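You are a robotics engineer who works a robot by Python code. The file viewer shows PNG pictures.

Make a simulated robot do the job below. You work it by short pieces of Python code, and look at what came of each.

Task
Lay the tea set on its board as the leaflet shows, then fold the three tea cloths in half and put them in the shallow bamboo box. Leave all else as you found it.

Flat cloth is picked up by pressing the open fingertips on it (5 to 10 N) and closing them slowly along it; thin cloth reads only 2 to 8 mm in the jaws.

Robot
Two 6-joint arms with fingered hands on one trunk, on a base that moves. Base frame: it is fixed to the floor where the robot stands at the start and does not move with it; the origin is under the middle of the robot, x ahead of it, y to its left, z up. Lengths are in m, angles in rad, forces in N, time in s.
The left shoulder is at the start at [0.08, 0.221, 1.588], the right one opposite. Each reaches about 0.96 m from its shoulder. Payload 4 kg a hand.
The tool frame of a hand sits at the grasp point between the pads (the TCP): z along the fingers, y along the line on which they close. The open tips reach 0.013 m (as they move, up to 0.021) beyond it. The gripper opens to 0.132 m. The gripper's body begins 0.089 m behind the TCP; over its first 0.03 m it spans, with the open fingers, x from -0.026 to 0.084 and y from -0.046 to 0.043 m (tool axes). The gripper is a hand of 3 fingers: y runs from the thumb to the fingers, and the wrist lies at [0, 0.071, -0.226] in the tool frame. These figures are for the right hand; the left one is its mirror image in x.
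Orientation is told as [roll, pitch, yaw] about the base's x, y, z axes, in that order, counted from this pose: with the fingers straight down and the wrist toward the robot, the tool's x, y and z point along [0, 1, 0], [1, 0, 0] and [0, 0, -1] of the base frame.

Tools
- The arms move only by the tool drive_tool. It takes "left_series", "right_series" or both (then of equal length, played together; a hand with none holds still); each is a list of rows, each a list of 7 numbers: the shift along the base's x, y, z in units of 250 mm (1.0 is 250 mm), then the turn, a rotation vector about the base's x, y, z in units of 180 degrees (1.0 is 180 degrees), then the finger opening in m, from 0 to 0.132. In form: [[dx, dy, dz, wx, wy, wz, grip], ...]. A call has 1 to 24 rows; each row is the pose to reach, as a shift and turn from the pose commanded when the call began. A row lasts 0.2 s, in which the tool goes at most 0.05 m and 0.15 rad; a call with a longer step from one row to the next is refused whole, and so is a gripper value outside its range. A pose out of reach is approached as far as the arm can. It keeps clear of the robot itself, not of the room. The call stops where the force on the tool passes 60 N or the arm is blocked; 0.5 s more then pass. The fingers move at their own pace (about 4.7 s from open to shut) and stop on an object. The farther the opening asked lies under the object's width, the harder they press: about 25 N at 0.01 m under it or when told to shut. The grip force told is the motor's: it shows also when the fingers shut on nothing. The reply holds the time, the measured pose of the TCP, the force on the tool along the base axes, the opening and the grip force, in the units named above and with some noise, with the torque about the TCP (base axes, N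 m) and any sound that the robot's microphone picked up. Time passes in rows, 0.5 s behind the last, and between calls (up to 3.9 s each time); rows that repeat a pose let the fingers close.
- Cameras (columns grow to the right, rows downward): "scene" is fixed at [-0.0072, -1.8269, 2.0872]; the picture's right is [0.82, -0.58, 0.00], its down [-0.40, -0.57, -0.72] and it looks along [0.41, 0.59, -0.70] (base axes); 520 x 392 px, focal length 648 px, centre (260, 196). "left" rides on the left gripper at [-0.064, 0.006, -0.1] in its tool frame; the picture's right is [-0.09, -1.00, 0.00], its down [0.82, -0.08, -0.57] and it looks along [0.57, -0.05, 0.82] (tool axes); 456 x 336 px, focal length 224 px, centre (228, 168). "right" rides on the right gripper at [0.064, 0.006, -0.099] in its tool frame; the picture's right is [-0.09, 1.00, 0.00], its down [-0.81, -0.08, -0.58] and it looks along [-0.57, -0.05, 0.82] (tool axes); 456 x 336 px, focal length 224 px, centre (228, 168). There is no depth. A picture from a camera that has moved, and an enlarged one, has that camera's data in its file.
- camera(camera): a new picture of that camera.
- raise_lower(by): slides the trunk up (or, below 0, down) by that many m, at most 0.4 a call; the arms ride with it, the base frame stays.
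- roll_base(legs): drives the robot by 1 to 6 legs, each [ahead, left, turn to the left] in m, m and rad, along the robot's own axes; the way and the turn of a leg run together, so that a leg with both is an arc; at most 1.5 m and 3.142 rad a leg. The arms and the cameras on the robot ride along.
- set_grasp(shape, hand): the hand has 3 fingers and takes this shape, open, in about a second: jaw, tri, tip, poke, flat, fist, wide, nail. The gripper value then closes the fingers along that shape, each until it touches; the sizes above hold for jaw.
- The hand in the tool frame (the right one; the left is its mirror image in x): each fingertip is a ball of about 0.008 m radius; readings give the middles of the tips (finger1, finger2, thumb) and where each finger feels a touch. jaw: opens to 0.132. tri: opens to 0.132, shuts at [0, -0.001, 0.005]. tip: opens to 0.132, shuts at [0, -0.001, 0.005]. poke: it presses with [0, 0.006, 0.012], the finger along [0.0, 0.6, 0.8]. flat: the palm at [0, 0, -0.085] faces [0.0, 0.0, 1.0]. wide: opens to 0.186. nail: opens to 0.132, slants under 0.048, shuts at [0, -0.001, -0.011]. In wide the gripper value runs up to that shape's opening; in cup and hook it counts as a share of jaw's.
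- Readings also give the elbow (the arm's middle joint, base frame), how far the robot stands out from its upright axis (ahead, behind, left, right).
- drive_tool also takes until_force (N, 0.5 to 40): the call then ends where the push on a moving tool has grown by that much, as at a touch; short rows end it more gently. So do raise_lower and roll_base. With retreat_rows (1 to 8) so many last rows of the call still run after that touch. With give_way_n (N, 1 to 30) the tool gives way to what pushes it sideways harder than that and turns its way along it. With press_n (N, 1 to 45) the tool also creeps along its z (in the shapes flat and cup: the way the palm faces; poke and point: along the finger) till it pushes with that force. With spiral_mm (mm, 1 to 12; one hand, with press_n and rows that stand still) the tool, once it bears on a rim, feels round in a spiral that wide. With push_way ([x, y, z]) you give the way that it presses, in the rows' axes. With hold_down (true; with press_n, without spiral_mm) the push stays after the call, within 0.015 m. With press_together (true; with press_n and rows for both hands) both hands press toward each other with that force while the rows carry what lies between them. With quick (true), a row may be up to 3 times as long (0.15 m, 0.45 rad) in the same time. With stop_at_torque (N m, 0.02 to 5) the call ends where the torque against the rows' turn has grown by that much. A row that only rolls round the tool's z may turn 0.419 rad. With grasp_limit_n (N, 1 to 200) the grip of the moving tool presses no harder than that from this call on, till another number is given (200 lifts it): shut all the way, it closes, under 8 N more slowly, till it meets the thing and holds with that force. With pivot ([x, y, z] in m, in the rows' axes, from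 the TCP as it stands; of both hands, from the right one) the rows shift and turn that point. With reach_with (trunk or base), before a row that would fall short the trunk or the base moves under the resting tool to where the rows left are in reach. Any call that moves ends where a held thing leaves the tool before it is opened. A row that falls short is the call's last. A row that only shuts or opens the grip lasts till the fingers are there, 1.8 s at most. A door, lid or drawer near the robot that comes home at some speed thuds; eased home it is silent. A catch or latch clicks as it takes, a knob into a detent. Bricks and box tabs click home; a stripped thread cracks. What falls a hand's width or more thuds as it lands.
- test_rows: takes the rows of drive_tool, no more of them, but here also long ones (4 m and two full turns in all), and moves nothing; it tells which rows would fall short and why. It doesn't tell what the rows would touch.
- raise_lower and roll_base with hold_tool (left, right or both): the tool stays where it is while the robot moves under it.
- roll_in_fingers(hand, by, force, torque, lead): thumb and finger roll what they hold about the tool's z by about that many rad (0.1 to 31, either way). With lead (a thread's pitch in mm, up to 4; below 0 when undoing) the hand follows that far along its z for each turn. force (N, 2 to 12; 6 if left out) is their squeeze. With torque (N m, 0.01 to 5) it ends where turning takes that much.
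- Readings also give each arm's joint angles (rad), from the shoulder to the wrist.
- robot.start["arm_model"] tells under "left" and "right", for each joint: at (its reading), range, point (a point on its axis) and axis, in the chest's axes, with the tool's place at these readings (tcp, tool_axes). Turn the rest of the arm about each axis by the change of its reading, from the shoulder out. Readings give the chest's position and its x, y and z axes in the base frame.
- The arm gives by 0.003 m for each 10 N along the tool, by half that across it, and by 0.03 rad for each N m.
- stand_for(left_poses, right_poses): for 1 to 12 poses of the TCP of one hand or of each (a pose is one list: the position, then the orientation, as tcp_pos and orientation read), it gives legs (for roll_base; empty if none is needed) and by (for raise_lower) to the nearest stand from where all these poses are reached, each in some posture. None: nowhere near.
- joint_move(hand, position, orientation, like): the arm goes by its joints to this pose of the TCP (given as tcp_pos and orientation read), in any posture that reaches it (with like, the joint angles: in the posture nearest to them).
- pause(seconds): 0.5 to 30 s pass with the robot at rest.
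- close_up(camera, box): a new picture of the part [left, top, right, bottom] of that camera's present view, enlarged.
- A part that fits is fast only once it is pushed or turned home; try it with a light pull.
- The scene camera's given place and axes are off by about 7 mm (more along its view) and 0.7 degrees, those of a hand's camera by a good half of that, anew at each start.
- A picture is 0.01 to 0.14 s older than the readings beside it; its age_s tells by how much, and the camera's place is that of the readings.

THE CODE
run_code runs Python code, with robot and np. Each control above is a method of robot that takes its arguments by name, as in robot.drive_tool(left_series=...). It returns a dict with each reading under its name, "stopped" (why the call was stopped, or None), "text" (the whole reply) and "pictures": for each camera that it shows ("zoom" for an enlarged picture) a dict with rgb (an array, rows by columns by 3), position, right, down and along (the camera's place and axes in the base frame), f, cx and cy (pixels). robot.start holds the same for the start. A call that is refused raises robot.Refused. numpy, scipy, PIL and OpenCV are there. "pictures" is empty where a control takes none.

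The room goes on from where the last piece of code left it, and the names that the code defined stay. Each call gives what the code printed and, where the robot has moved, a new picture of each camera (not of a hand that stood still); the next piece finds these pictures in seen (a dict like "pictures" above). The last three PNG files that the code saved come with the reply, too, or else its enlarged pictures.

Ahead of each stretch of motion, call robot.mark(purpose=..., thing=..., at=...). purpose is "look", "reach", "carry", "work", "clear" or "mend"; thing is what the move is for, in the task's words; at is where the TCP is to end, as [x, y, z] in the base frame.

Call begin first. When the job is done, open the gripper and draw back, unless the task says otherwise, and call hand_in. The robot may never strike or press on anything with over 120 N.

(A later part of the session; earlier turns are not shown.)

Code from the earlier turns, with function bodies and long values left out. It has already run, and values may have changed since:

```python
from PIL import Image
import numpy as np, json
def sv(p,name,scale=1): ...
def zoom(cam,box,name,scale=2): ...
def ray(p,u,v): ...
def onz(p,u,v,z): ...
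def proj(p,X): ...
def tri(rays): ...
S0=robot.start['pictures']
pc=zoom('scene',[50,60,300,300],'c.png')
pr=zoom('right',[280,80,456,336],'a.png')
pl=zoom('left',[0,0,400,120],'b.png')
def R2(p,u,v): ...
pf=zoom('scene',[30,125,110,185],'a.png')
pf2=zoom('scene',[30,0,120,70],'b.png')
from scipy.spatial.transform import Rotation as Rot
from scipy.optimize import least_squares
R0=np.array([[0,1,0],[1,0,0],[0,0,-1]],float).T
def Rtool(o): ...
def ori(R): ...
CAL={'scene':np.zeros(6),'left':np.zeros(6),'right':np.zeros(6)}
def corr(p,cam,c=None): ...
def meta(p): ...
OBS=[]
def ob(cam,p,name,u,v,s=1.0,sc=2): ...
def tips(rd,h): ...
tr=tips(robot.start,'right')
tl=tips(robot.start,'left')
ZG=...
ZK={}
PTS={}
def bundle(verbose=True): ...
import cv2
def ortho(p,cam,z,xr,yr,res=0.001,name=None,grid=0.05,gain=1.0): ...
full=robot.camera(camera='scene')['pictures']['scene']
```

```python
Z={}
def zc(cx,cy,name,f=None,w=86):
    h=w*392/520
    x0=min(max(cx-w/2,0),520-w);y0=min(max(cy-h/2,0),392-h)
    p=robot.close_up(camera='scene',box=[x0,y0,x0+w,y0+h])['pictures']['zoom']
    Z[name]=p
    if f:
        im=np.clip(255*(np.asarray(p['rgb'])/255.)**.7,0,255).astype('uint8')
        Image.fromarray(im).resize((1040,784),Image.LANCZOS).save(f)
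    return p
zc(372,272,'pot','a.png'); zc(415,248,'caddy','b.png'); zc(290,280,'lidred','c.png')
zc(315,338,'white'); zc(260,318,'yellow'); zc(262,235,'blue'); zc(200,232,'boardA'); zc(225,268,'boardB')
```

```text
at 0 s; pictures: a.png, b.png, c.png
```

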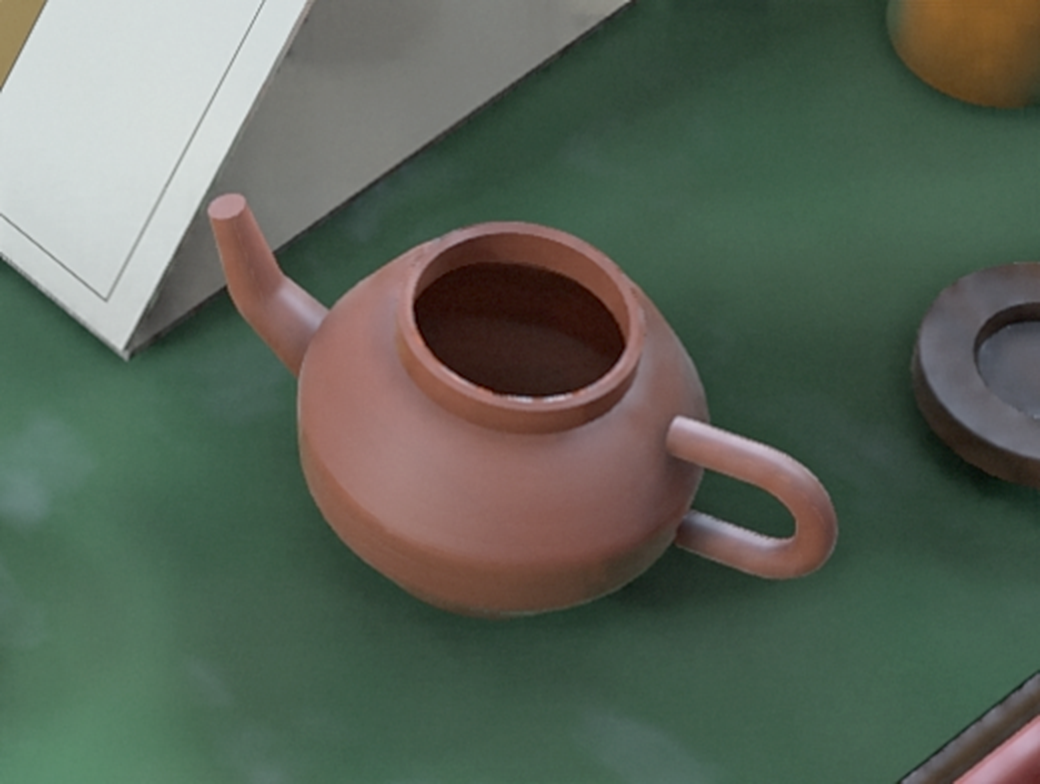

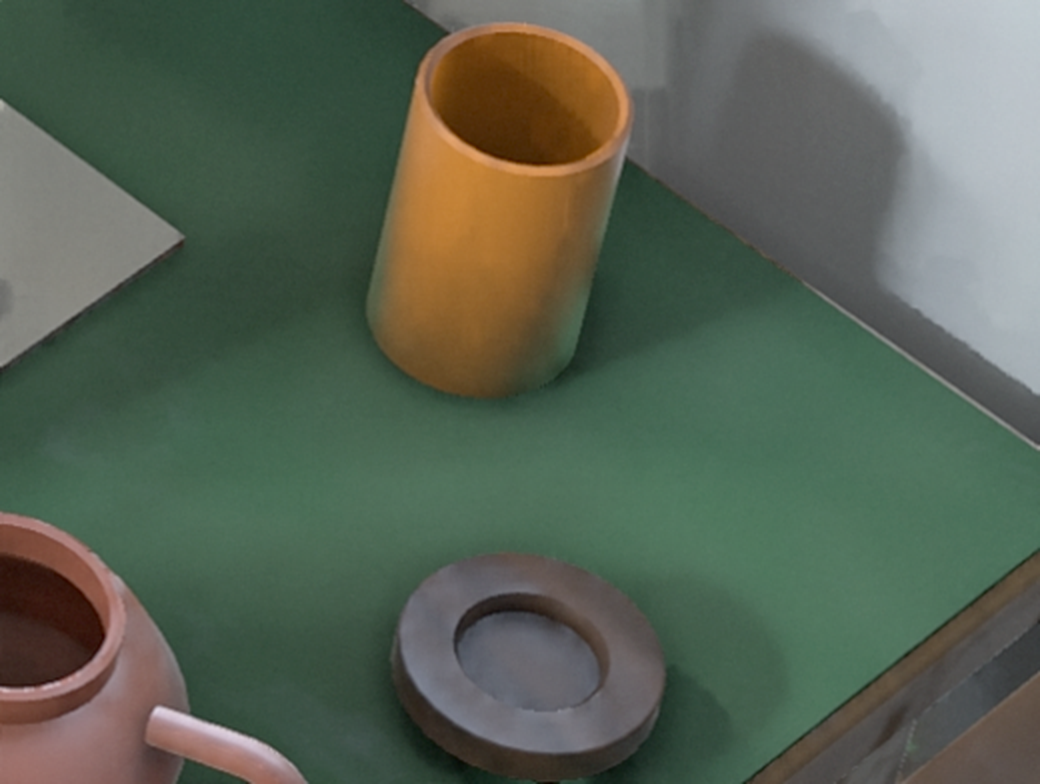

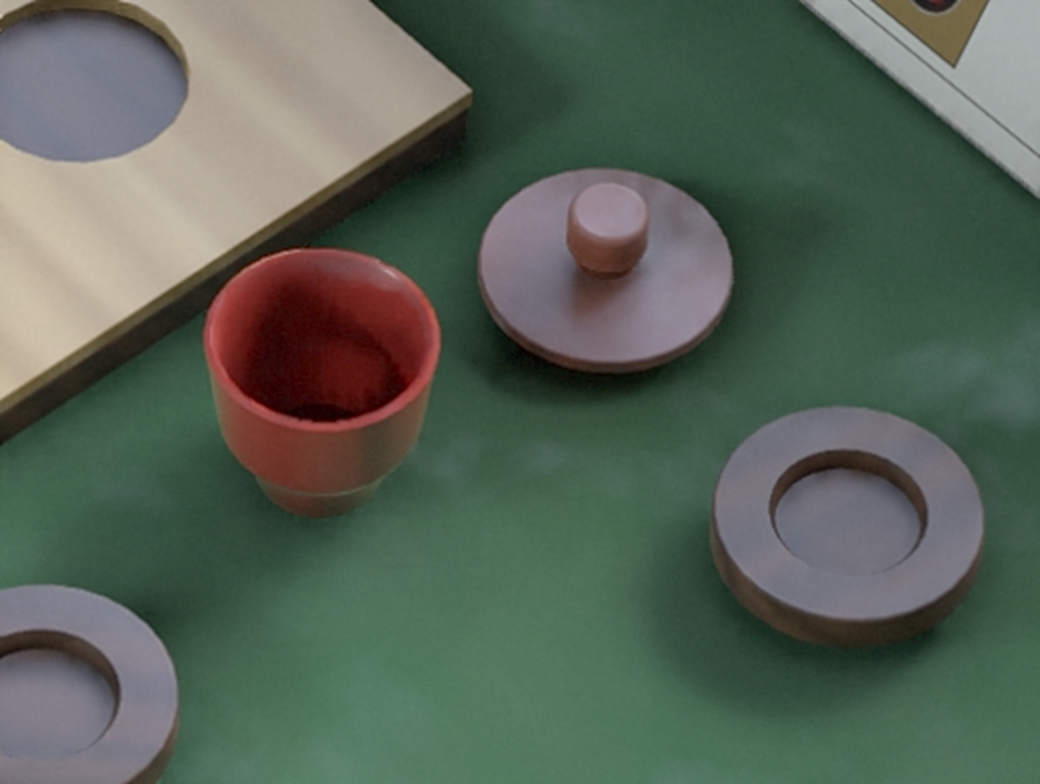

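```python
def show(p,f,g=.7,sc=2):
    im=np.clip(255*(np.asarray(p['rgb'])/255.)**g,0,255).astype('uint8')
    Image.fromarray(im).resize((im.shape[1]*sc,im.shape[0]*sc),Image.LANCZOS).save(f)
show(Z['white'],'a.png');show(Z['yellow'],'b.png');show(Z['blue'],'c.png')
```

```text
at 0 s; pictures: a.png, b.png, c.png
```

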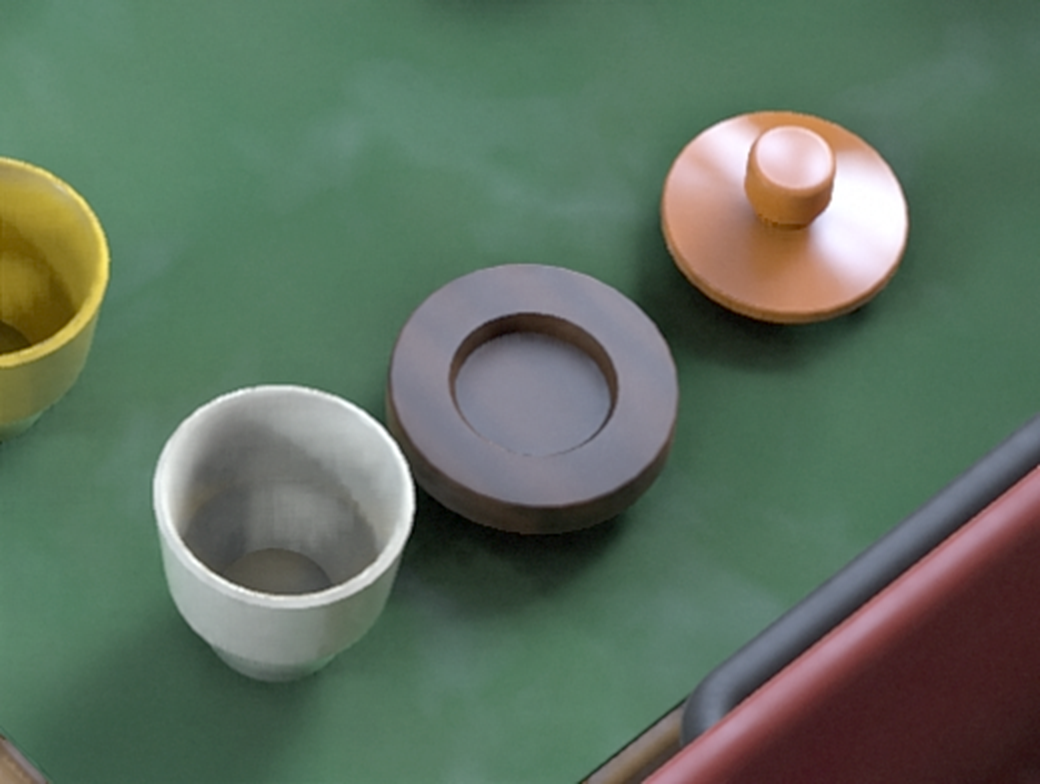

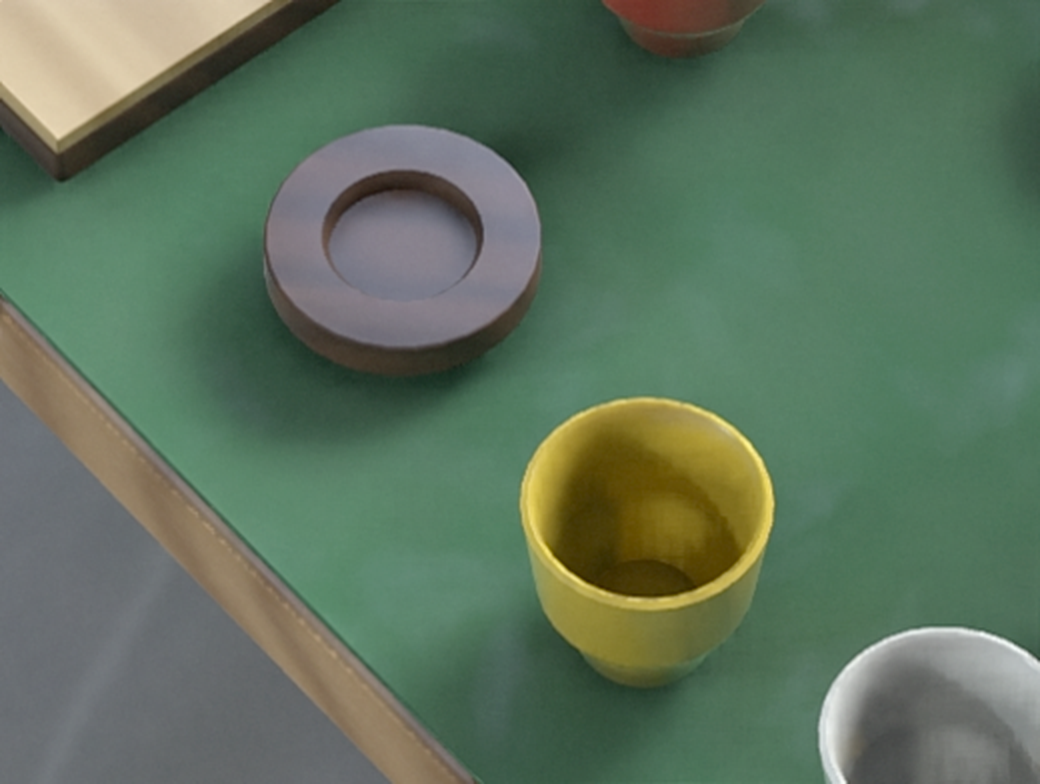

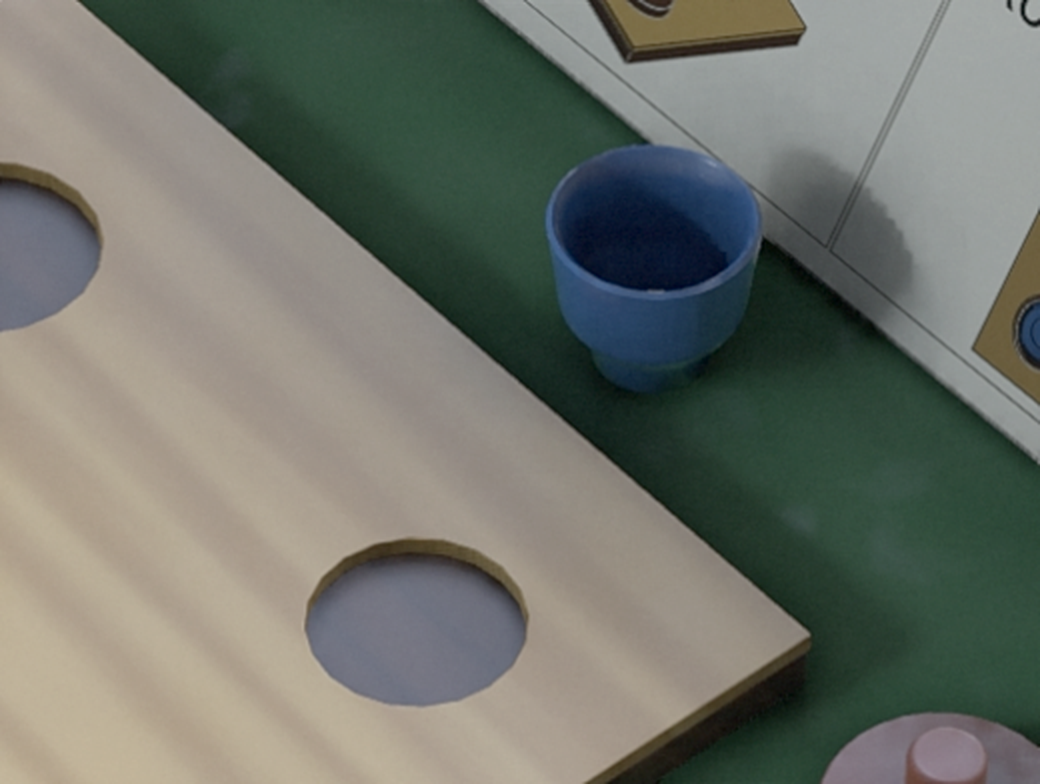

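```python
from scipy.ndimage import map_coordinates, gaussian_filter
def fitc(P):
    P=np.array(P)[:,:2]; A=np.c_[2*P,np.ones(len(P))]; s=np.linalg.lstsq(A,(P**2).sum(1),rcond=None)[0]
    return s[0],s[1],np.sqrt(s[2]+s[0]**2+s[1]**2)
def circ(p,cam,pts,z,sc=2):
    q=corr(p,cam); return np.array(fitc([onz(q,(u+.5)/sc,(v+.5)/sc,z) for u,v in pts]))
ZT=.738
E={
'caddy_top':('caddy',[(416,88),(510,23),(633,113),(540,176)]),
'caddy_bot':('caddy',[(367,312),(400,370),(485,399),(545,386),(576,350)]),
's4_top':('caddy',[(397,645),(515,553),(665,672),(545,753)]),
's4_in':('caddy',[(454,645),(522,593),(609,662),(540,711)]),
'pot_top':('pot',[(399,305),(510,222),(643,325),(535,410)]),
'pot_in':('pot',[(414,305),(510,232),(629,325),(533,399)]),
'red_top':('lidred',[(204,335),(318,248),(441,340),(325,431)]),
'lid1':('lidred',[(479,262),(600,168),(733,270),(612,362)]),
'knob1':('lidred',[(572,210),(608,183),(647,211),(610,238)]),
's2_top':('lidred',[(713,505),(840,406),(984,520),(855,620)]),
's2_in':('lidred',[(769,508),(843,450),(927,516),(852,574)]),
'white_top':('white',[(154,490),(280,385),(416,500),(290,607)]),
's3_top':('white',[(389,378),(525,264),(678,392),(542,506)]),
's3_in':('white',[(449,380),(528,313),(619,388),(537,455)]),
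'lid2':('white',[(662,200),(775,111),(908,220),(792,312)]),
'knob2':('white',[(752,155),(790,126),(833,160),(794,189)]),
's1_top':('yellow',[(265,236),(402,125),(541,235),(405,347)]),
's1_in':('yellow',[(322,236),(402,170),(484,235),(403,300)]),
'yellow_top':('yellow',[(521,498),(643,397),(774,506),(652,608)]),
'blue_top':('blue',[(546,218),(652,144),(762,220),(655,297)]),
'hcaddy':('blue',[(305,622),(415,538),(528,620),(418,706)]),
}
for k,zs in [('caddy_bot',[ZT]),('caddy_top',[.81,.82,.83]),('s1_top',[.752]),('s1_in',[.752]),('s2_top',[.752]),('s2_in',[.752]),('s3_top',[.752]),('s4_top',[.752]),('pot_top',[.8,.81,.82]),('pot_in',[.81]),('red_top',[.78,.785]),('white_top',[.78,.785]),('yellow_top',[.785]),('blue_top',[.785]),('lid1',[.748]),('knob1',[.76,.77]),('lid2',[.748]),('knob2',[.76,.77]),('hcaddy',[.753])]:
    for z in zs: print(k,z,circ(Z[E[k][0]],'scene',E[k][1],z))
print('foot',circ(Z['lidred'],'scene',[(272,495),(290,511),(320,518),(350,511),(368,495)],ZT))
show(Z['boardA'],'a.png');show(Z['boardB'],'b.png')
```

```text
caddy_bot 0.738 [ 1.0634 -1.0856  0.0242]
caddy_top 0.81 [ 1.0653 -1.0839  0.0241]
caddy_top 0.82 [ 1.0569 -1.0897  0.0239]
caddy_top 0.83 [ 1.0486 -1.0955  0.0237]
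s1_top 0.752 [ 0.5666 -1.0064  0.0288]
s1_in 0.752 [ 0.5666 -1.0064  0.0169]
s2_top 0.752 [ 0.7346 -1.0687  0.0289]
s2_in 0.752 [ 0.7346 -1.0687  0.0168]
s3_top 0.752 [ 0.6401 -1.1788  0.0288]
s4_top 0.752 [ 0.9917 -1.1705  0.0289]
pot_top 0.8 [ 0.8737 -1.1184  0.026 ]
pot_top 0.81 [ 0.8669 -1.1239  0.0258]
pot_top 0.82 [ 0.8601 -1.1294  0.0256]
pot_in 0.81 [ 0.867  -1.1239  0.0228]
red_top 0.78 [ 0.6578 -0.9826  0.0252]
red_top 0.785 [ 0.6553 -0.9859  0.0251]
white_top 0.78 [ 0.5712 -1.1837  0.0253]
white_top 0.785 [ 0.5691 -1.1861  0.0252]
yellow_top 0.785 [ 0.5541 -1.1081  0.0251]
blue_top 0.785 [ 0.772  -0.8277  0.0248]
lid1 0.748 [ 0.7375 -0.9819  0.0279]
knob1 0.76 [ 0.741  -0.9779  0.0081]
knob1 0.77 [ 0.7354 -0.9843  0.008 ]
lid2 0.748 [ 0.7106 -1.1749  0.025 ]
knob2 0.76 [ 0.714  -1.1717  0.008 ]
knob2 0.77 [ 0.7086 -1.1766  0.008 ]
hcaddy 0.753 [ 0.6722 -0.8725  0.0251]
foot [ 0.6557 -0.9856  0.0118]
at 0 s; pictures: a.png, b.png
```

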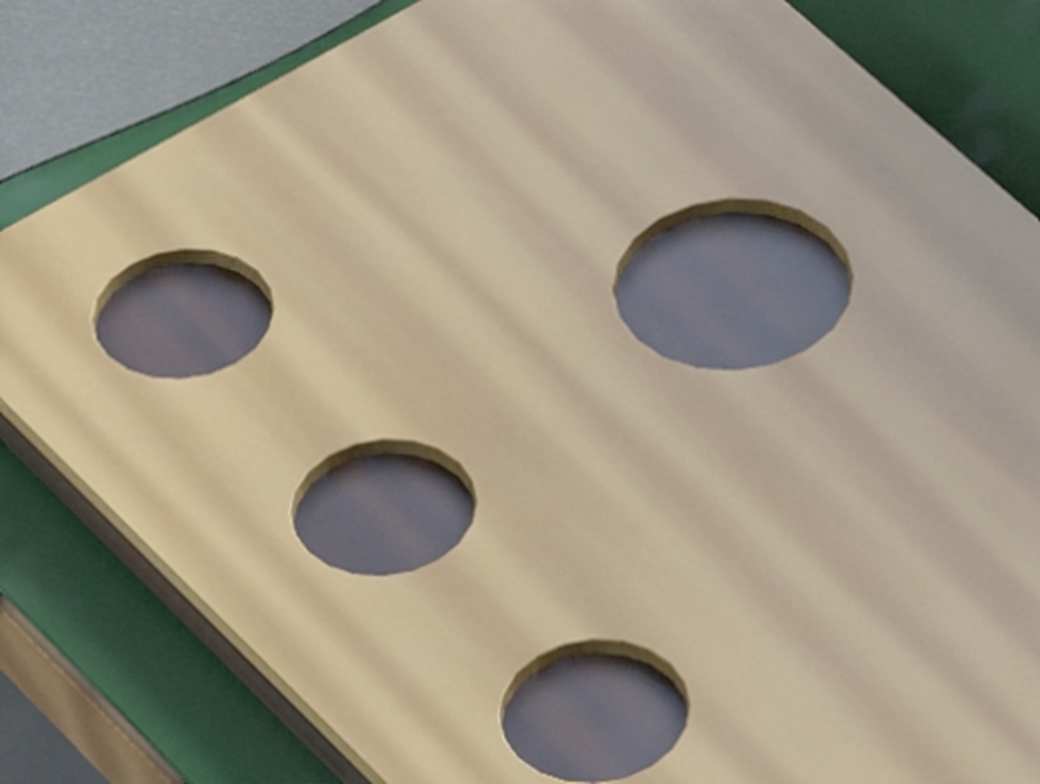

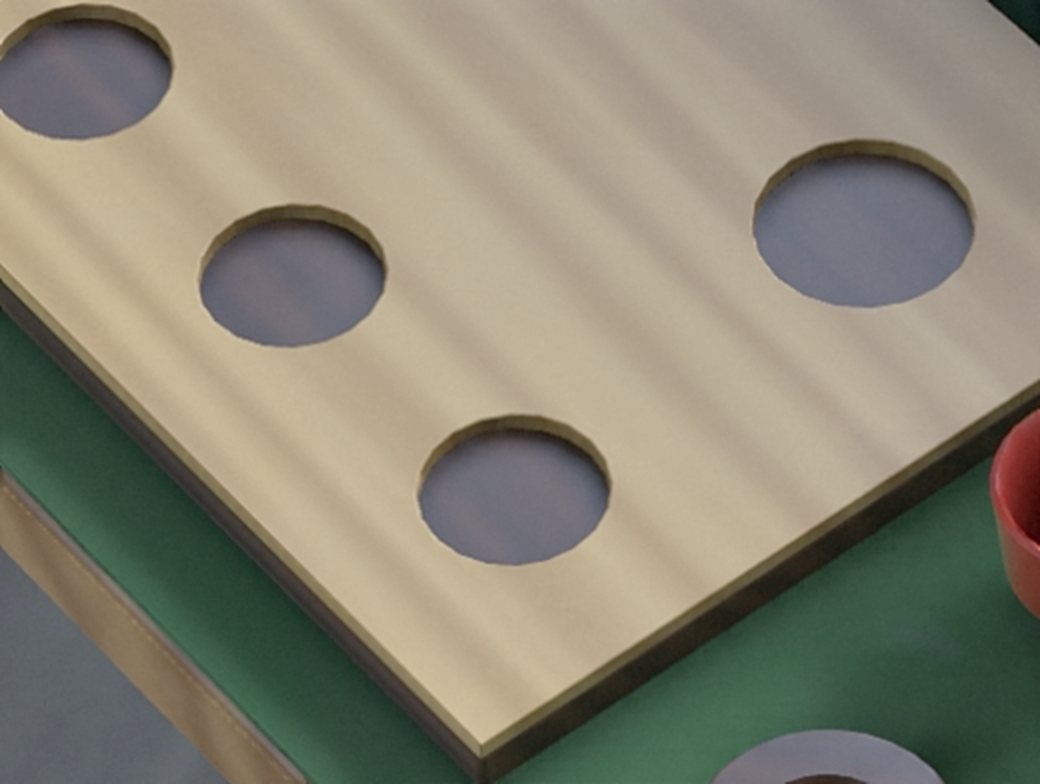

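```python
E.update({'h1':('boardA',[(93,318),(190,248),(273,305),(175,379)]),
'h2':('boardA',[(291,510),(388,438),(477,502),(380,576)]),
'h3':('boardB',[(197,278),(294,204),(388,272),(290,348)]),
'h4':('boardB',[(417,490),(516,413),(612,488),(513,566)]),
'hpot':('boardA',[(613,286),(735,197),(853,280),(730,370)]),
'hcaddy2':('boardB',[(752,224),(862,138),(975,220),(865,307)])})
for k in ['h1','h2','h3','h4','hpot','hcaddy2']: print(k,circ(Z[E[k][0]],'scene',E[k][1],.753))
def height(p,cam,top,bot,zb,sc=2):
    q=corr(p,cam); B=onz(q,bot[0]/sc,bot[1]/sc,zb)
    X,_=tri([ray(q,top[0]/sc,top[1]/sc),(B,np.array([0,0,1.]))]); return X
print('board thick',height(Z['yellow'],'scene',(58,139),(62,181),ZT))
print('recess',height(Z['boardB'],'scene',(516,413),(516,430),.748))
print('saucer side',height(Z['yellow'],'scene',(403,347),(403,376),.744))
print('saucer recess',height(Z['yellow'],'scene',(403,170),(403,189),.747))
qs=corr(full,'scene')
print('leaflet bl',onz(qs,236,187,ZT),'br',onz(corr(Z['pot'],'scene'),128/2,358/2,ZT),'back',onz(corr(Z['caddy'],'scene'),184/2,242/2,ZT))
# arm model
AM=robot.start['arm_model']
def fk(h,q):
    m=AM[h]; R=np.eye(3); t=np.zeros(3); pts=[]
    for i in range(7):
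        pts.append(R@np.array(m['point'][i])+t)
        a=np.array(m['axis'][i])
        if not a.any(): continue
        Ri=Rot.from_rotvec(a/np.linalg.norm(a)*(q[i]-m['at'][i])).as_matrix(); p=np.array(m['point'][i])
        t=R@(p-Ri@p)+t; R=R@Ri
    return R@np.array(m['tcp'])+t, R@np.array(m['tool_axes']).T, np.array(pts)
IDX=[0,1,3,4,5,6]
def ik(h,P,R,q0):
    rg=np.array(AM[h]['range'])[IDX]
    def f(x):
        q=np.zeros(7);q[IDX]=x; p,r,_=fk(h,q)
        return np.r_[p-P,.3*Rot.from_matrix(r@R.T).as_rotvec()]
    s=least_squares(f,np.clip(np.array(q0)[IDX],rg[:,0]+1e-4,rg[:,1]-1e-4),bounds=(rg[:,0],rg[:,1]),max_nfev=60)
    q=np.zeros(7);q[IDX]=s.x
    return q,np.linalg.norm(s.fun)
print(fk('right',robot.start['right_joint angles'])[0])
```

```text
h1 [ 0.5473 -0.6499  0.0212]
h2 [ 0.5535 -0.73    0.0213]
h3 [ 0.5594 -0.8103  0.0213]
h4 [ 0.5656 -0.8904  0.0213]
hpot [ 0.6575 -0.7174  0.0283]
hcaddy2 [ 0.6722 -0.8724  0.0252]
board thick [ 0.5217 -0.9435  0.7526]
recess [ 0.5773 -0.8731  0.7538]
saucer side [ 0.5491 -1.0308  0.7541]
saucer recess [ 0.5756 -0.9935  0.7536]
leaflet bl [ 0.7942 -0.6103  0.738 ] br [ 0.8362 -1.042   0.738 ] back [ 1.0269 -1.028   0.738 ]
[ 0.3673 -0.4038 -0.6911]
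at 0 s; pictures: none, as the robot has not moved
```

```python
ql=corr(pl,'left')
for u,v in [(262,142),(340,480),(372,588)]: print('skirt floor',onz(ql,u/2,v/2,0))
for u,v in [(231,142),(325,490)]: print('skirt top .08',onz(ql,u/2,v/2,.08))
pw=robot.close_up(camera='scene',box=[300,60,520,300])['pictures']['zoom']; show(pw,'a.png')
pw2=robot.close_up(camera='scene',box=[100,0,330,170])['pictures']['zoom']; show(pw2,'b.png')
pw3=robot.close_up(camera='scene',box=[280,220,520,392])['pictures']['zoom']; show(pw3,'c.png')
```

```text
skirt floor [1.0546 0.1186 0.    ]
skirt floor [1.0061 1.0503 0.    ]
skirt floor [0.9516 1.6016 0.    ]
skirt top .08 [1.0749 0.1065 0.08  ]
skirt top .08 [1.0208 1.0088 0.08  ]
at 0 s; pictures: a.png, b.png, c.png
```

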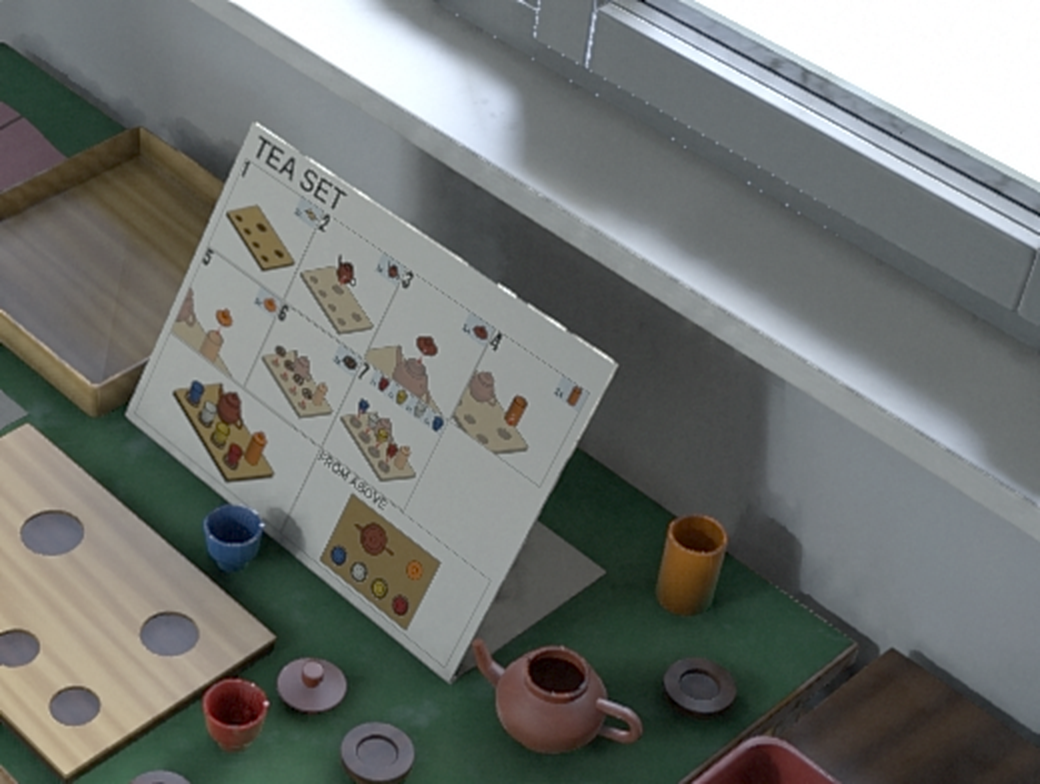

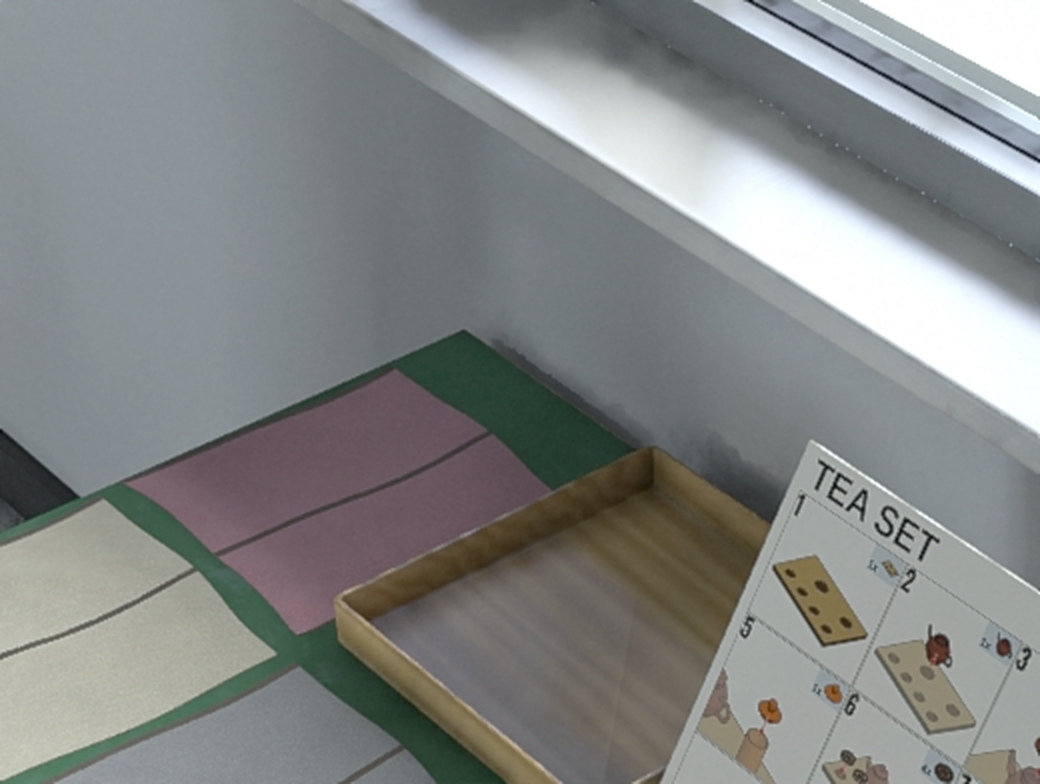

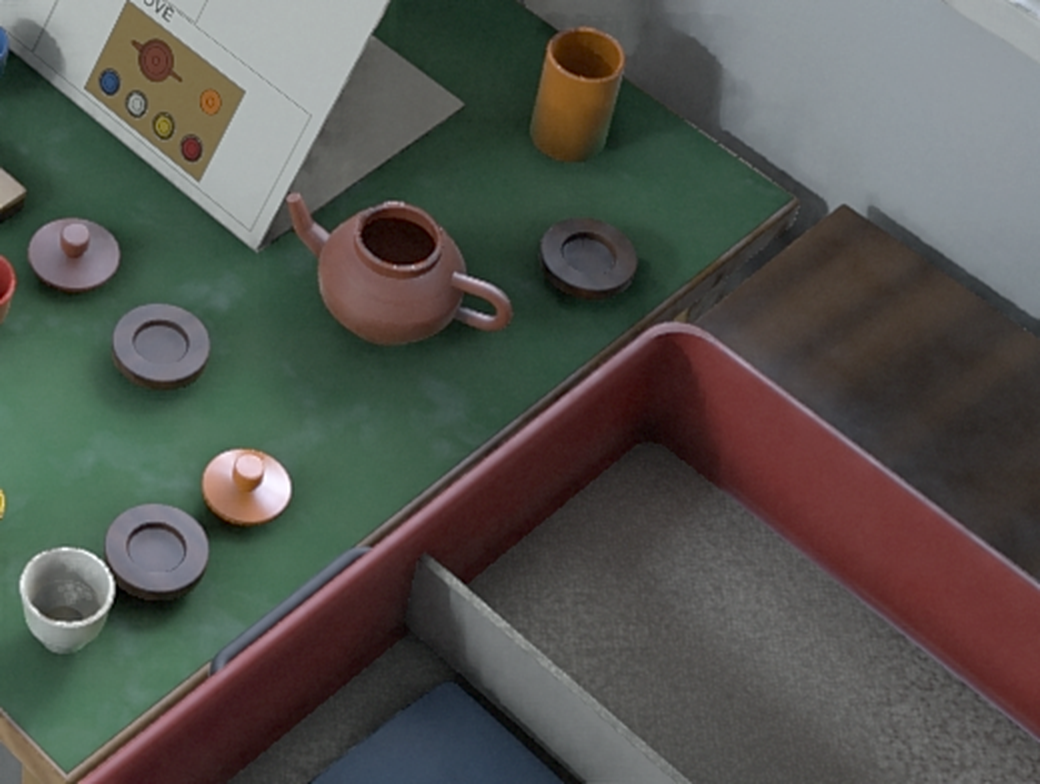

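```python
TH=np.radians(4.35); U=np.array([np.cos(TH),np.sin(TH),0]); V=np.array([-np.sin(TH),np.cos(TH),0])
qw=corr(pw,'scene')
print('table back',onz(qw,856/2,646/2,ZT)@U, 'caddy',np.array([1.0634,-1.0856,0])@U)
for z in [1.0,1.05,1.1,1.15]: print(z,'sill lower',onz(qw,520,538/2,z)@U,onz(qw,400/2,122/2,z)@U,'upper',onz(qw,520,505/2,z)@U,'frame',onz(qw,1020/2,310/2,z)@U)
q3=corr(pw3,'scene')
for z in [.75,.8,.85,.9]: print(z,'case',onz(q3,660/2,326/2,z),onz(q3,80/2,783/2,z), 'side',onz(q3,846/2,205/2,z)@U)
print('case depth',height(pw3,'scene',(680,335),(650,443),.74))
import time,itertools
def Ryaw(yaw,tilt=0,tdir=0):
    # yaw about z, then lean the wrist by tilt toward horizontal direction tdir
    ax=np.array([-np.sin(tdir),np.cos(tdir),0])
    return Rot.from_rotvec(ax*tilt).as_matrix()@Rot.from_euler('z',yaw).as_matrix()@R0
def ik_all(h,P,R):
    out=[]
    s=1 if h=='right' else -1
    for q5,q6,q7 in itertools.product([-1.5,0,1.5],[-1.2,1.2],[-2,0,2]):
        q,e=ik(h,P,R,[0,.5,0,1.2,q5,q6,q7])
        if e<1e-3 and not any(np.abs(q-o).max()<.05 for o in out): out.append(q)
    return out
t=time.time()
for yaw in [0,45,90,135,180,-45,-90,-135]:
    print(yaw,[q[IDX].round(2) for q in ik_all('right',np.array([.65,-.2,-.55]),Ryaw(np.radians(yaw)))])
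print(time.time()-t)
```

```text
table back 1.0436293883747143 caddy 0.9779951148587015
1.0 sill lower 0.9968250673782266 1.0063203479043872 upper 1.0254853547674283 frame 1.203086876502262
1.05 sill lower 0.9445598244892597 0.9536187927157994 upper 0.9719031591181803 frame 1.1413438131302795
1.1 sill lower 0.8922945816002928 0.900917237527212 upper 0.9183209634689322 frame 1.0796007497582976
1.15 sill lower 0.8400293387113263 0.8482156823386245 upper 0.8647387678196845 frame 1.0178576863863154
0.75 case [ 0.9866 -1.2347  0.75  ] [ 0.5154 -1.2666  0.75  ] side 1.0551906902485921
0.8 case [ 0.9496 -1.2567  0.8   ] [ 0.4961 -1.2875  0.8   ] side 1.0105091932267198
0.85 case [ 0.9127 -1.2787  0.85  ] [ 0.4768 -1.3083  0.85  ] side 0.9658276962048469
0.9 case [ 0.8757 -1.3008  0.9   ] [ 0.4574 -1.3292  0.9   ] side 0.9211461991829742
case depth [ 0.9246 -1.2862  0.8403]
0 []
45 [array([-0.11,  0.8 ,  0.61, -0.45, -1.95, -0.73]), array([-0.11,  0.8 ,  0.6 ,  2.7 ,  1.95,  2.42])]
90 [array([-0.16,  0.58,  1.  , -0.69, -1.68, -1.46]), array([-0.16,  0.58,  1.  ,  2.45,  1.68,  1.68])]
135 [array([-0.13,  0.41,  1.28, -0.56, -1.27, -2.17]), array([-0.13,  0.41,  1.28,  2.58,  1.27,  0.97])]
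180 []
-45 [array([ 0.05,  0.78,  0.64,  0.48, -1.94,  0.79]), array([ 0.05,  0.78,  0.64, -2.66,  1.94, -2.35])]
-90 [array([ 0.09,  0.57,  1.03, -2.44,  1.65, -1.62]), array([ 0.09,  0.57,  1.03,  0.7 , -1.65,  1.52])]
-135 [array([ 0.06,  0.4 ,  1.3 , -2.61,  1.24, -0.9 ]), array([ 0.06,  0.4 ,  1.3 ,  0.53, -1.24,  2.24])]
2.618500232696533
at 0 s; pictures: none, as the robot has not moved
```

```python
pp=robot.close_up(camera='left',box=[290,0,456,150])['pictures']['zoom']; show(pp,'a.png',.5)
# rectify the FROM ABOVE picture
pa=robot.close_up(camera='scene',box=[295,200,345,255])['pictures']['zoom']
src=np.float32([(370,156),(757,459),(604,757),(226,447)])/2; dst=np.float32([(20,20),(700,20),(700,460),(20,460)])
im=cv2.warpPerspective(np.asarray(pa['rgb']).astype('uint8'),cv2.getPerspectiveTransform(src,dst),(720,480))
Image.fromarray(np.clip(im*1.8,0,255).astype('uint8')).save('b.png')
qp=corr(Z['pot'],'scene')
for z in [.80,.805,.81,.815]: print(z,'rim',circ(Z['pot'],'scene',E['pot_top'][1],z),'spout',onz(qp,227/2,207/2,z))
for z in [.765,.77,.775,.78]: print(z,'belly',circ(Z['pot'],'scene',[(298,400),(330,490),(420,550),(520,566),(640,535),(708,420)],z),'handle',onz(qp,818/2,525/2,z))
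for z in [.2,.25,.3]: print(z,onz(corr(S0['left'],'left'),303,100,z),onz(corr(S0['left'],'left'),400,128,z),onz(corr(S0['left'],'left'),392,100,z))
print(robot.stand_for(right_poses=[[1.063,-1.086,.795,*ori(Ryaw(np.radians(130),np.radians(35),np.radians(220)))],[.672,-.872,.81,*ori(Ryaw(np.radians(130),np.radians(35),np.radians(220)))]]))
```

```text
0.8 rim [ 0.8737 -1.1184  0.026 ] spout [ 0.843  -1.0585  0.8   ]
0.805 rim [ 0.8703 -1.1211  0.0259] spout [ 0.8398 -1.0615  0.805 ]
0.81 rim [ 0.8669 -1.1239  0.0258] spout [ 0.8365 -1.0645  0.81  ]
0.815 rim [ 0.8635 -1.1266  0.0257] spout [ 0.8332 -1.0674  0.815 ]
0.765 belly [ 0.8757 -1.1154  0.0445] handle [ 0.9087 -1.1794  0.765 ]
0.77 belly [ 0.8724 -1.1181  0.0443] handle [ 0.9053 -1.1819  0.77  ]
0.775 belly [ 0.8691 -1.1207  0.0441] handle [ 0.9018 -1.1843  0.775 ]
0.78 belly [ 0.8658 -1.1234  0.044 ] handle [ 0.8984 -1.1868  0.78  ]
0.2 [0.2459 0.1482 0.2   ] [-0.2054  0.2291  0.2   ] [-0.1086  0.1158  0.2   ]
0.25 [0.2644 0.1333 0.25  ] [-0.1615  0.2097  0.25  ] [-0.0702  0.1028  0.25  ]
0.3 [0.2828 0.1185 0.3   ] [-0.1176  0.1902  0.3   ] [-0.0317  0.0897  0.3   ]
{'stopped': None, 'text': 'legs: [[0.45, -0.6, 0.0]]\nby: -0.3', 'legs': [[0.45, -0.6, 0.0]], 'by': -0.3, 'pictures': {}}
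at 0 s; pictures: scene, a.png, b.png
```

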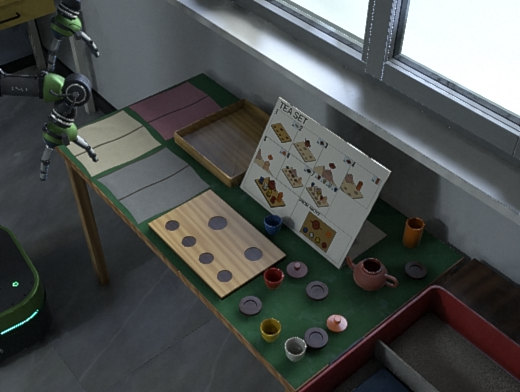

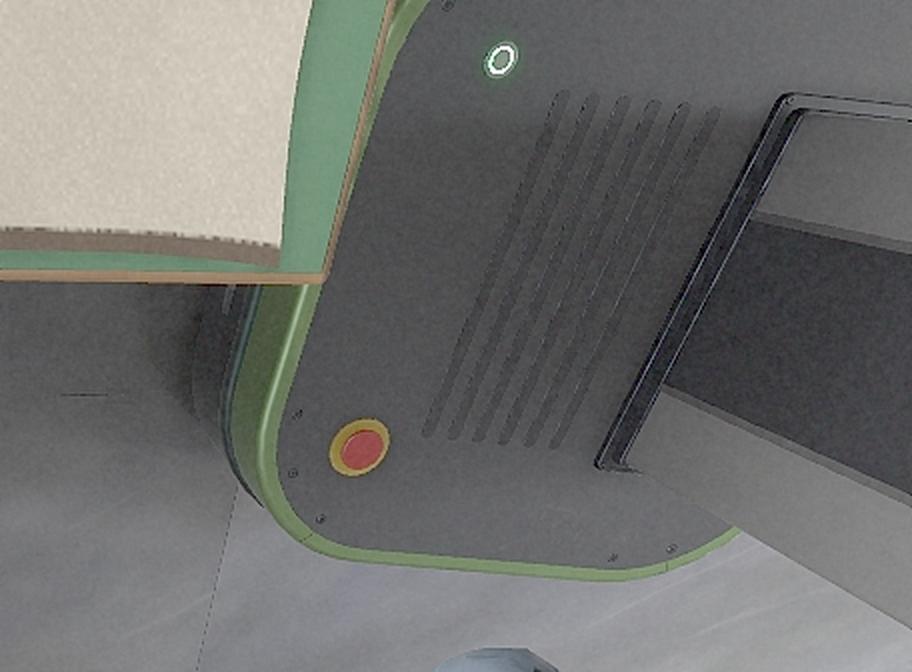

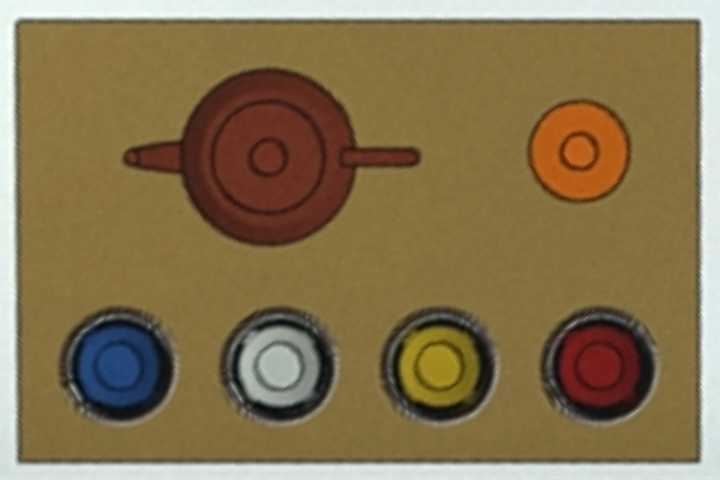

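```python
def nrm(a): a=np.array(a,float); return a/np.linalg.norm(a)
def rv(a,t):
    K=np.array([[0,-a[2],a[1]],[a[2],0,-a[0]],[-a[1],a[0],0]]); return np.eye(3)+np.sin(t)*K+(1-np.cos(t))*K@K
def wrap(a): return (a+np.pi)%(2*np.pi)-np.pi
def sub1(a,u,v):
    u=u-a*(a@u);v=v-a*(a@v); return np.arctan2(a@np.cross(u,v),u@v)
KM={}
for h in ['left','right']:
    m=AM[h]; KM[h]=dict(A=[nrm(m['axis'][i]) for i in IDX],P=[np.array(m['point'][i]) for i in IDX],at=np.array(m['at'])[IDX],rg=np.array(m['range'])[IDX],T=np.array(m['tool_axes']).T,tcp=np.array(m['tcp']))
def aik(h,P,R,fam=-1):
    k=KM[h];A=k['A'];Q=k['P'];at=k['at']
    Rd=R@k['T'].T; W=P+Rd@(Q[4]-k['tcp']); S=Q[1]
    a=Q[2]-S;b=Q[4]-Q[2];la=np.linalg.norm(a);lb=np.linalg.norm(b);d=np.linalg.norm(W-S)
    c=(d*d-la*la-lb*lb)/(2*la*lb); over=max(0,d-la-lb)
    cur=sub1(A[2],a,b); d3=np.sign(cur)*np.arccos(np.clip(c,-1,1))-cur
    R3=rv(A[2],d3); w=a+R3@b
    d1=sub1(A[0],Q[4]-S,W-S); R1=rv(A[0],d1)
    d2=sub1(A[1],w,R1.T@(W-S)); R2=rv(A[1],d2)
    M=(R1@R2@R3).T@Rd; t=M@A[5]
    ang=np.arccos(np.clip(A[3]@t,-1,1)); q6=fam*ang; d5=q6-at[4]; R5=rv(A[4],d5)
    d4=sub1(A[3],R5@A[5],t); R4=rv(A[3],d4)
    N=(R4@R5).T@M; d6=sub1(A[5],A[4],N@A[4])
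    q=wrap(at+np.array([d1,d2,d3,d4,d5,d6]))
    mg=np.minimum(q-k['rg'][:,0],k['rg'][:,1]-q); mg[2]=min(q[2]-.3,k['rg'][2,1]-q[2])
    return q,mg.min()-over*10,S+R1@R2@a,W
print(aik('right',np.array([.65,-.2,-.55]),Ryaw(np.radians(90))))
print(aik('left',KM['left']['tcp'],KM['left']['T']))
def wik(h,P,R,base,fam=-1):
    # base = x,y,heading,chest z
    Rz=Rot.from_euler('z',base[2]).as_matrix(); c=np.array([base[0]+.004,base[1],base[3]])
    q,m,e,W=aik(h,Rz.T@(np.array(P)-c),Rz.T@R,fam); return q,m,Rz@e+c,Rz@W+c
D=np.radians
def RY(yaw,tilt=0):
    # yaw in degrees; tilt about the tool's y: positive leans the wrist toward tool +x
    return Ryaw(D(yaw),D(tilt),D(yaw+90))
def zr(h,P,R,b,mm=.08):
    ok=[z for z in np.arange(1.15,1.59,.025) if wik(h,P,R,[*b,z])[1]>mm]
    return (round(min(ok),2),round(max(ok),2)) if ok else None
for b in [(.25,-.75,0),(.2,-.75,0),(.2,-.68,0),(.3,-.7,0)]:
    print('base',b)
    for yaw in [-110,-120,-130,-140,-153,165,175]:
        print(' pot',yaw,[(t,zr('right',[.867,-1.124,.775],RY(yaw,t),b),zr('right',[.6575,-.717,.785],RY(yaw-23,t),b)) for t in [-20,0,20]])
```

```text
(array([-0.1556,  0.5825,  0.9994, -0.6915, -1.681 , -1.46  ]), np.float64(0.3261068045285307), array([ 0.3116, -0.1824, -0.2911]), array([ 0.6499, -0.1294, -0.3243]))
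(array([-0.4536,  0.8782,  0.3098,  0.2953, -1.8235,  0.433 ]), np.float64(0.00983096878675066), array([ 0.3575,  0.0854, -0.2092]), array([ 0.6304, -0.0476, -0.3713]))
base (0.25, -0.75, 0)
 pot -110 [(-20, (np.float64(1.15), np.float64(1.5)), (np.float64(1.15), np.float64(1.57))), (0, (np.float64(1.2), np.float64(1.45)), (np.float64(1.37), np.float64(1.57))), (20, (np.float64(1.25), np.float64(1.3)), (np.float64(1.3), np.float64(1.57)))]
 pot -120 [(-20, (np.float64(1.15), np.float64(1.52)), (np.float64(1.4), np.float64(1.57))), (0, (np.float64(1.15), np.float64(1.45)), None), (20, (np.float64(1.2), np.float64(1.32)), (np.float64(1.4), np.float64(1.57)))]
 pot -130 [(-20, (np.float64(1.15), np.float64(1.52)), (np.float64(1.27), np.float64(1.57))), (0, (np.float64(1.15), np.float64(1.47)), (np.float64(1.3), np.float64(1.57))), (20, (np.float64(1.17), np.float64(1.35)), (np.float64(1.15), np.float64(1.57)))]
 pot -140 [(-20, (np.float64(1.15), np.float64(1.52)), (np.float64(1.2), np.float64(1.57))), (0, (np.float64(1.15), np.float64(1.47)), (np.float64(1.15), np.float64(1.57))), (20, (np.float64(1.15), np.float64(1.37)), (np.float64(1.15), np.float64(1.47)))]
 pot -153 [(-20, (np.float64(1.15), np.float64(1.52)), (np.float64(1.15), np.float64(1.57))), (0, (np.float64(1.15), np.float64(1.5)), (np.float64(1.15), np.float64(1.57))), (20, (np.float64(1.15), np.float64(1.4)), (np.float64(1.15), np.float64(1.57)))]
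 pot 165 [(-20, (np.float64(1.42), np.float64(1.5)), (np.float64(1.32), np.float64(1.52))), (0, None, (np.float64(1.25), np.float64(1.57))), (20, (np.float64(1.4), np.float64(1.5)), (np.float64(1.15), np.float64(1.57)))]
 pot 175 [(-20, (np.float64(1.15), np.float64(1.5)), (np.float64(1.27), np.float64(1.52))), (0, (np.float64(1.27), np.float64(1.52)), (np.float64(1.2), np.float64(1.57))), (20, (np.float64(1.25), np.float64(1.47)), (np.float64(1.15), np.float64(1.57)))]
base (0.2, -0.75, 0)
 pot -110 [(-20, (np.float64(1.15), np.float64(1.45)), (np.float64(1.15), np.float64(1.57))), (0, (np.float64(1.15), np.float64(1.37)), (np.float64(1.22), np.float64(1.57))), (20, (np.float64(1.17), np.float64(1.2)), (np.float64(1.25), np.float64(1.57)))]
 pot -120 [(-20, (np.float64(1.15), np.float64(1.47)), (np.float64(1.45), np.float64(1.57))), (0, (np.float64(1.15), np.float64(1.4)), None), (20, (np.float64(1.15), np.float64(1.22)), (np.float64(1.37), np.float64(1.57)))]
 pot -130 [(-20, (np.float64(1.15), np.float64(1.47)), (np.float64(1.32), np.float64(1.57))), (0, (np.float64(1.15), np.float64(1.4)), (np.float64(1.5), np.float64(1.57))), (20, (np.float64(1.15), np.float64(1.27)), (np.float64(1.5), np.float64(1.57)))]
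 pot -140 [(-20, (np.float64(1.15), np.float64(1.47)), (np.float64(1.22), np.float64(1.57))), (0, (np.float64(1.15), np.float64(1.42)), (np.float64(1.15), np.float64(1.57))), (20, (np.float64(1.15), np.float64(1.3)), (np.float64(1.15), np.float64(1.57)))]
 pot -153 [(-20, (np.float64(1.15), np.float64(1.47)), (np.float64(1.15), np.float64(1.55))), (0, (np.float64(1.15), np.float64(1.45)), (np.float64(1.15), np.float64(1.57))), (20, (np.float64(1.15), np.float64(1.35)), (np.float64(1.15), np.float64(1.57)))]
 pot 165 [(-20, (np.float64(1.37), np.float64(1.45)), (np.float64(1.3), np.float64(1.47))), (0, None, (np.float64(1.2), np.float64(1.57))), (20, (np.float64(1.37), np.float64(1.45)), (np.float64(1.15), np.float64(1.57)))]
 pot 175 [(-20, (np.float64(1.15), np.float64(1.15)), (np.float64(1.25), np.float64(1.5))), (0, (np.float64(1.32), np.float64(1.47)), (np.float64(1.17), np.float64(1.57))), (20, (np.float64(1.25), np.float64(1.42)), (np.float64(1.15), np.float64(1.57)))]
base (0.2, -0.68, 0)
 pot -110 [(-20, (np.float64(1.15), np.float64(1.42)), (np.float64(1.15), np.float64(1.47))), (0, (np.float64(1.15), np.float64(1.32)), (np.float64(1.15), np.float64(1.57))), (20, None, (np.float64(1.2), np.float64(1.57)))]
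 pot -120 [(-20, (np.float64(1.15), np.float64(1.45)), (np.float64(1.15), np.float64(1.57))), (0, (np.float64(1.15), np.float64(1.35)), (np.float64(1.3), np.float64(1.57))), (20, (np.float64(1.15), np.float64(1.15)), (np.float64(1.27), np.float64(1.57)))]
 pot -130 [(-20, (np.float64(1.15), np.float64(1.45)), (np.float64(1.42), np.float64(1.57))), (0, (np.float64(1.15), np.float64(1.37)), None), (20, (np.float64(1.15), np.float64(1.2)), (np.float64(1.4), np.float64(1.57)))]
 pot -140 [(-20, (np.float64(1.15), np.float64(1.45)), (np.float64(1.3), np.float64(1.57))), (0, (np.float64(1.15), np.float64(1.37)), (np.float64(1.4), np.float64(1.57))), (20, (np.float64(1.15), np.float64(1.22)), (np.float64(1.15), np.float64(1.57)))]
 pot -153 [(-20, (np.float64(1.15), np.float64(1.47)), (np.float64(1.17), np.float64(1.57))), (0, (np.float64(1.15), np.float64(1.4)), (np.float64(1.15), np.float64(1.57))), (20, (np.float64(1.15), np.float64(1.27)), (np.float64(1.15), np.float64(1.5)))]
 pot 165 [(-20, (np.float64(1.42), np.float64(1.42)), (np.float64(1.27), np.float64(1.52))), (0, (np.float64(1.45), np.float64(1.45)), (np.float64(1.2), np.float64(1.57))), (20, (np.float64(1.3), np.float64(1.4)), (np.float64(1.15), np.float64(1.57)))]
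 pot 175 [(-20, (np.float64(1.15), np.float64(1.35)), (np.float64(1.22), np.float64(1.55))), (0, (np.float64(1.15), np.float64(1.42)), (np.float64(1.15), np.float64(1.57))), (20, (np.float64(1.15), np.float64(1.37)), (np.float64(1.15), np.float64(1.57)))]
base (0.3, -0.7, 0)
 pot -110 [(-20, (np.float64(1.15), np.float64(1.52)), (np.float64(1.15), np.float64(1.57))), (0, (np.float64(1.25), np.float64(1.47)), (np.float64(1.27), np.float64(1.57))), (20, (np.float64(1.3), np.float64(1.35)), (np.float64(1.25), np.float64(1.57)))]
 pot -120 [(-20, (np.float64(1.15), np.float64(1.52)), (np.float64(1.37), np.float64(1.57))), (0, (np.float64(1.2), np.float64(1.47)), None), (20, (np.float64(1.27), np.float64(1.37)), (np.float64(1.35), np.float64(1.57)))]
 pot -130 [(-20, (np.float64(1.15), np.float64(1.55)), (np.float64(1.27), np.float64(1.57))), (0, (np.float64(1.15), np.float64(1.5)), (np.float64(1.35), np.float64(1.57))), (20, (np.float64(1.22), np.float64(1.37)), (np.float64(1.47), np.float64(1.57)))]
 pot -140 [(-20, (np.float64(1.15), np.float64(1.55)), (np.float64(1.2), np.float64(1.57))), (0, (np.float64(1.15), np.float64(1.5)), (np.float64(1.15), np.float64(1.57))), (20, (np.float64(1.17), np.float64(1.4)), (np.float64(1.17), np.float64(1.32)))]
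 pot -153 [(-20, (np.float64(1.15), np.float64(1.55)), (np.float64(1.17), np.float64(1.57))), (0, (np.float64(1.15), np.float64(1.52)), (np.float64(1.15), np.float64(1.57))), (20, (np.float64(1.15), np.float64(1.42)), (np.float64(1.2), np.float64(1.57)))]
 pot 165 [(-20, (np.float64(1.5), np.float64(1.52)), (np.float64(1.35), np.float64(1.57))), (0, (np.float64(1.42), np.float64(1.55)), (np.float64(1.25), np.float64(1.57))), (20, (np.float64(1.3), np.float64(1.5)), (np.float64(1.17), np.float64(1.57)))]
 pot 175 [(-20, (np.float64(1.15), np.float64(1.55)), (np.float64(1.3), np.float64(1.57))), (0, (np.float64(1.15), np.float64(1.55)), (np.float64(1.22), np.float64(1.57))), (20, (np.float64(1.2), np.float64(1.5)), (np.float64(1.2), np.float64(1.57)))]
at 0 s; pictures: none, as the robot has not moved
```

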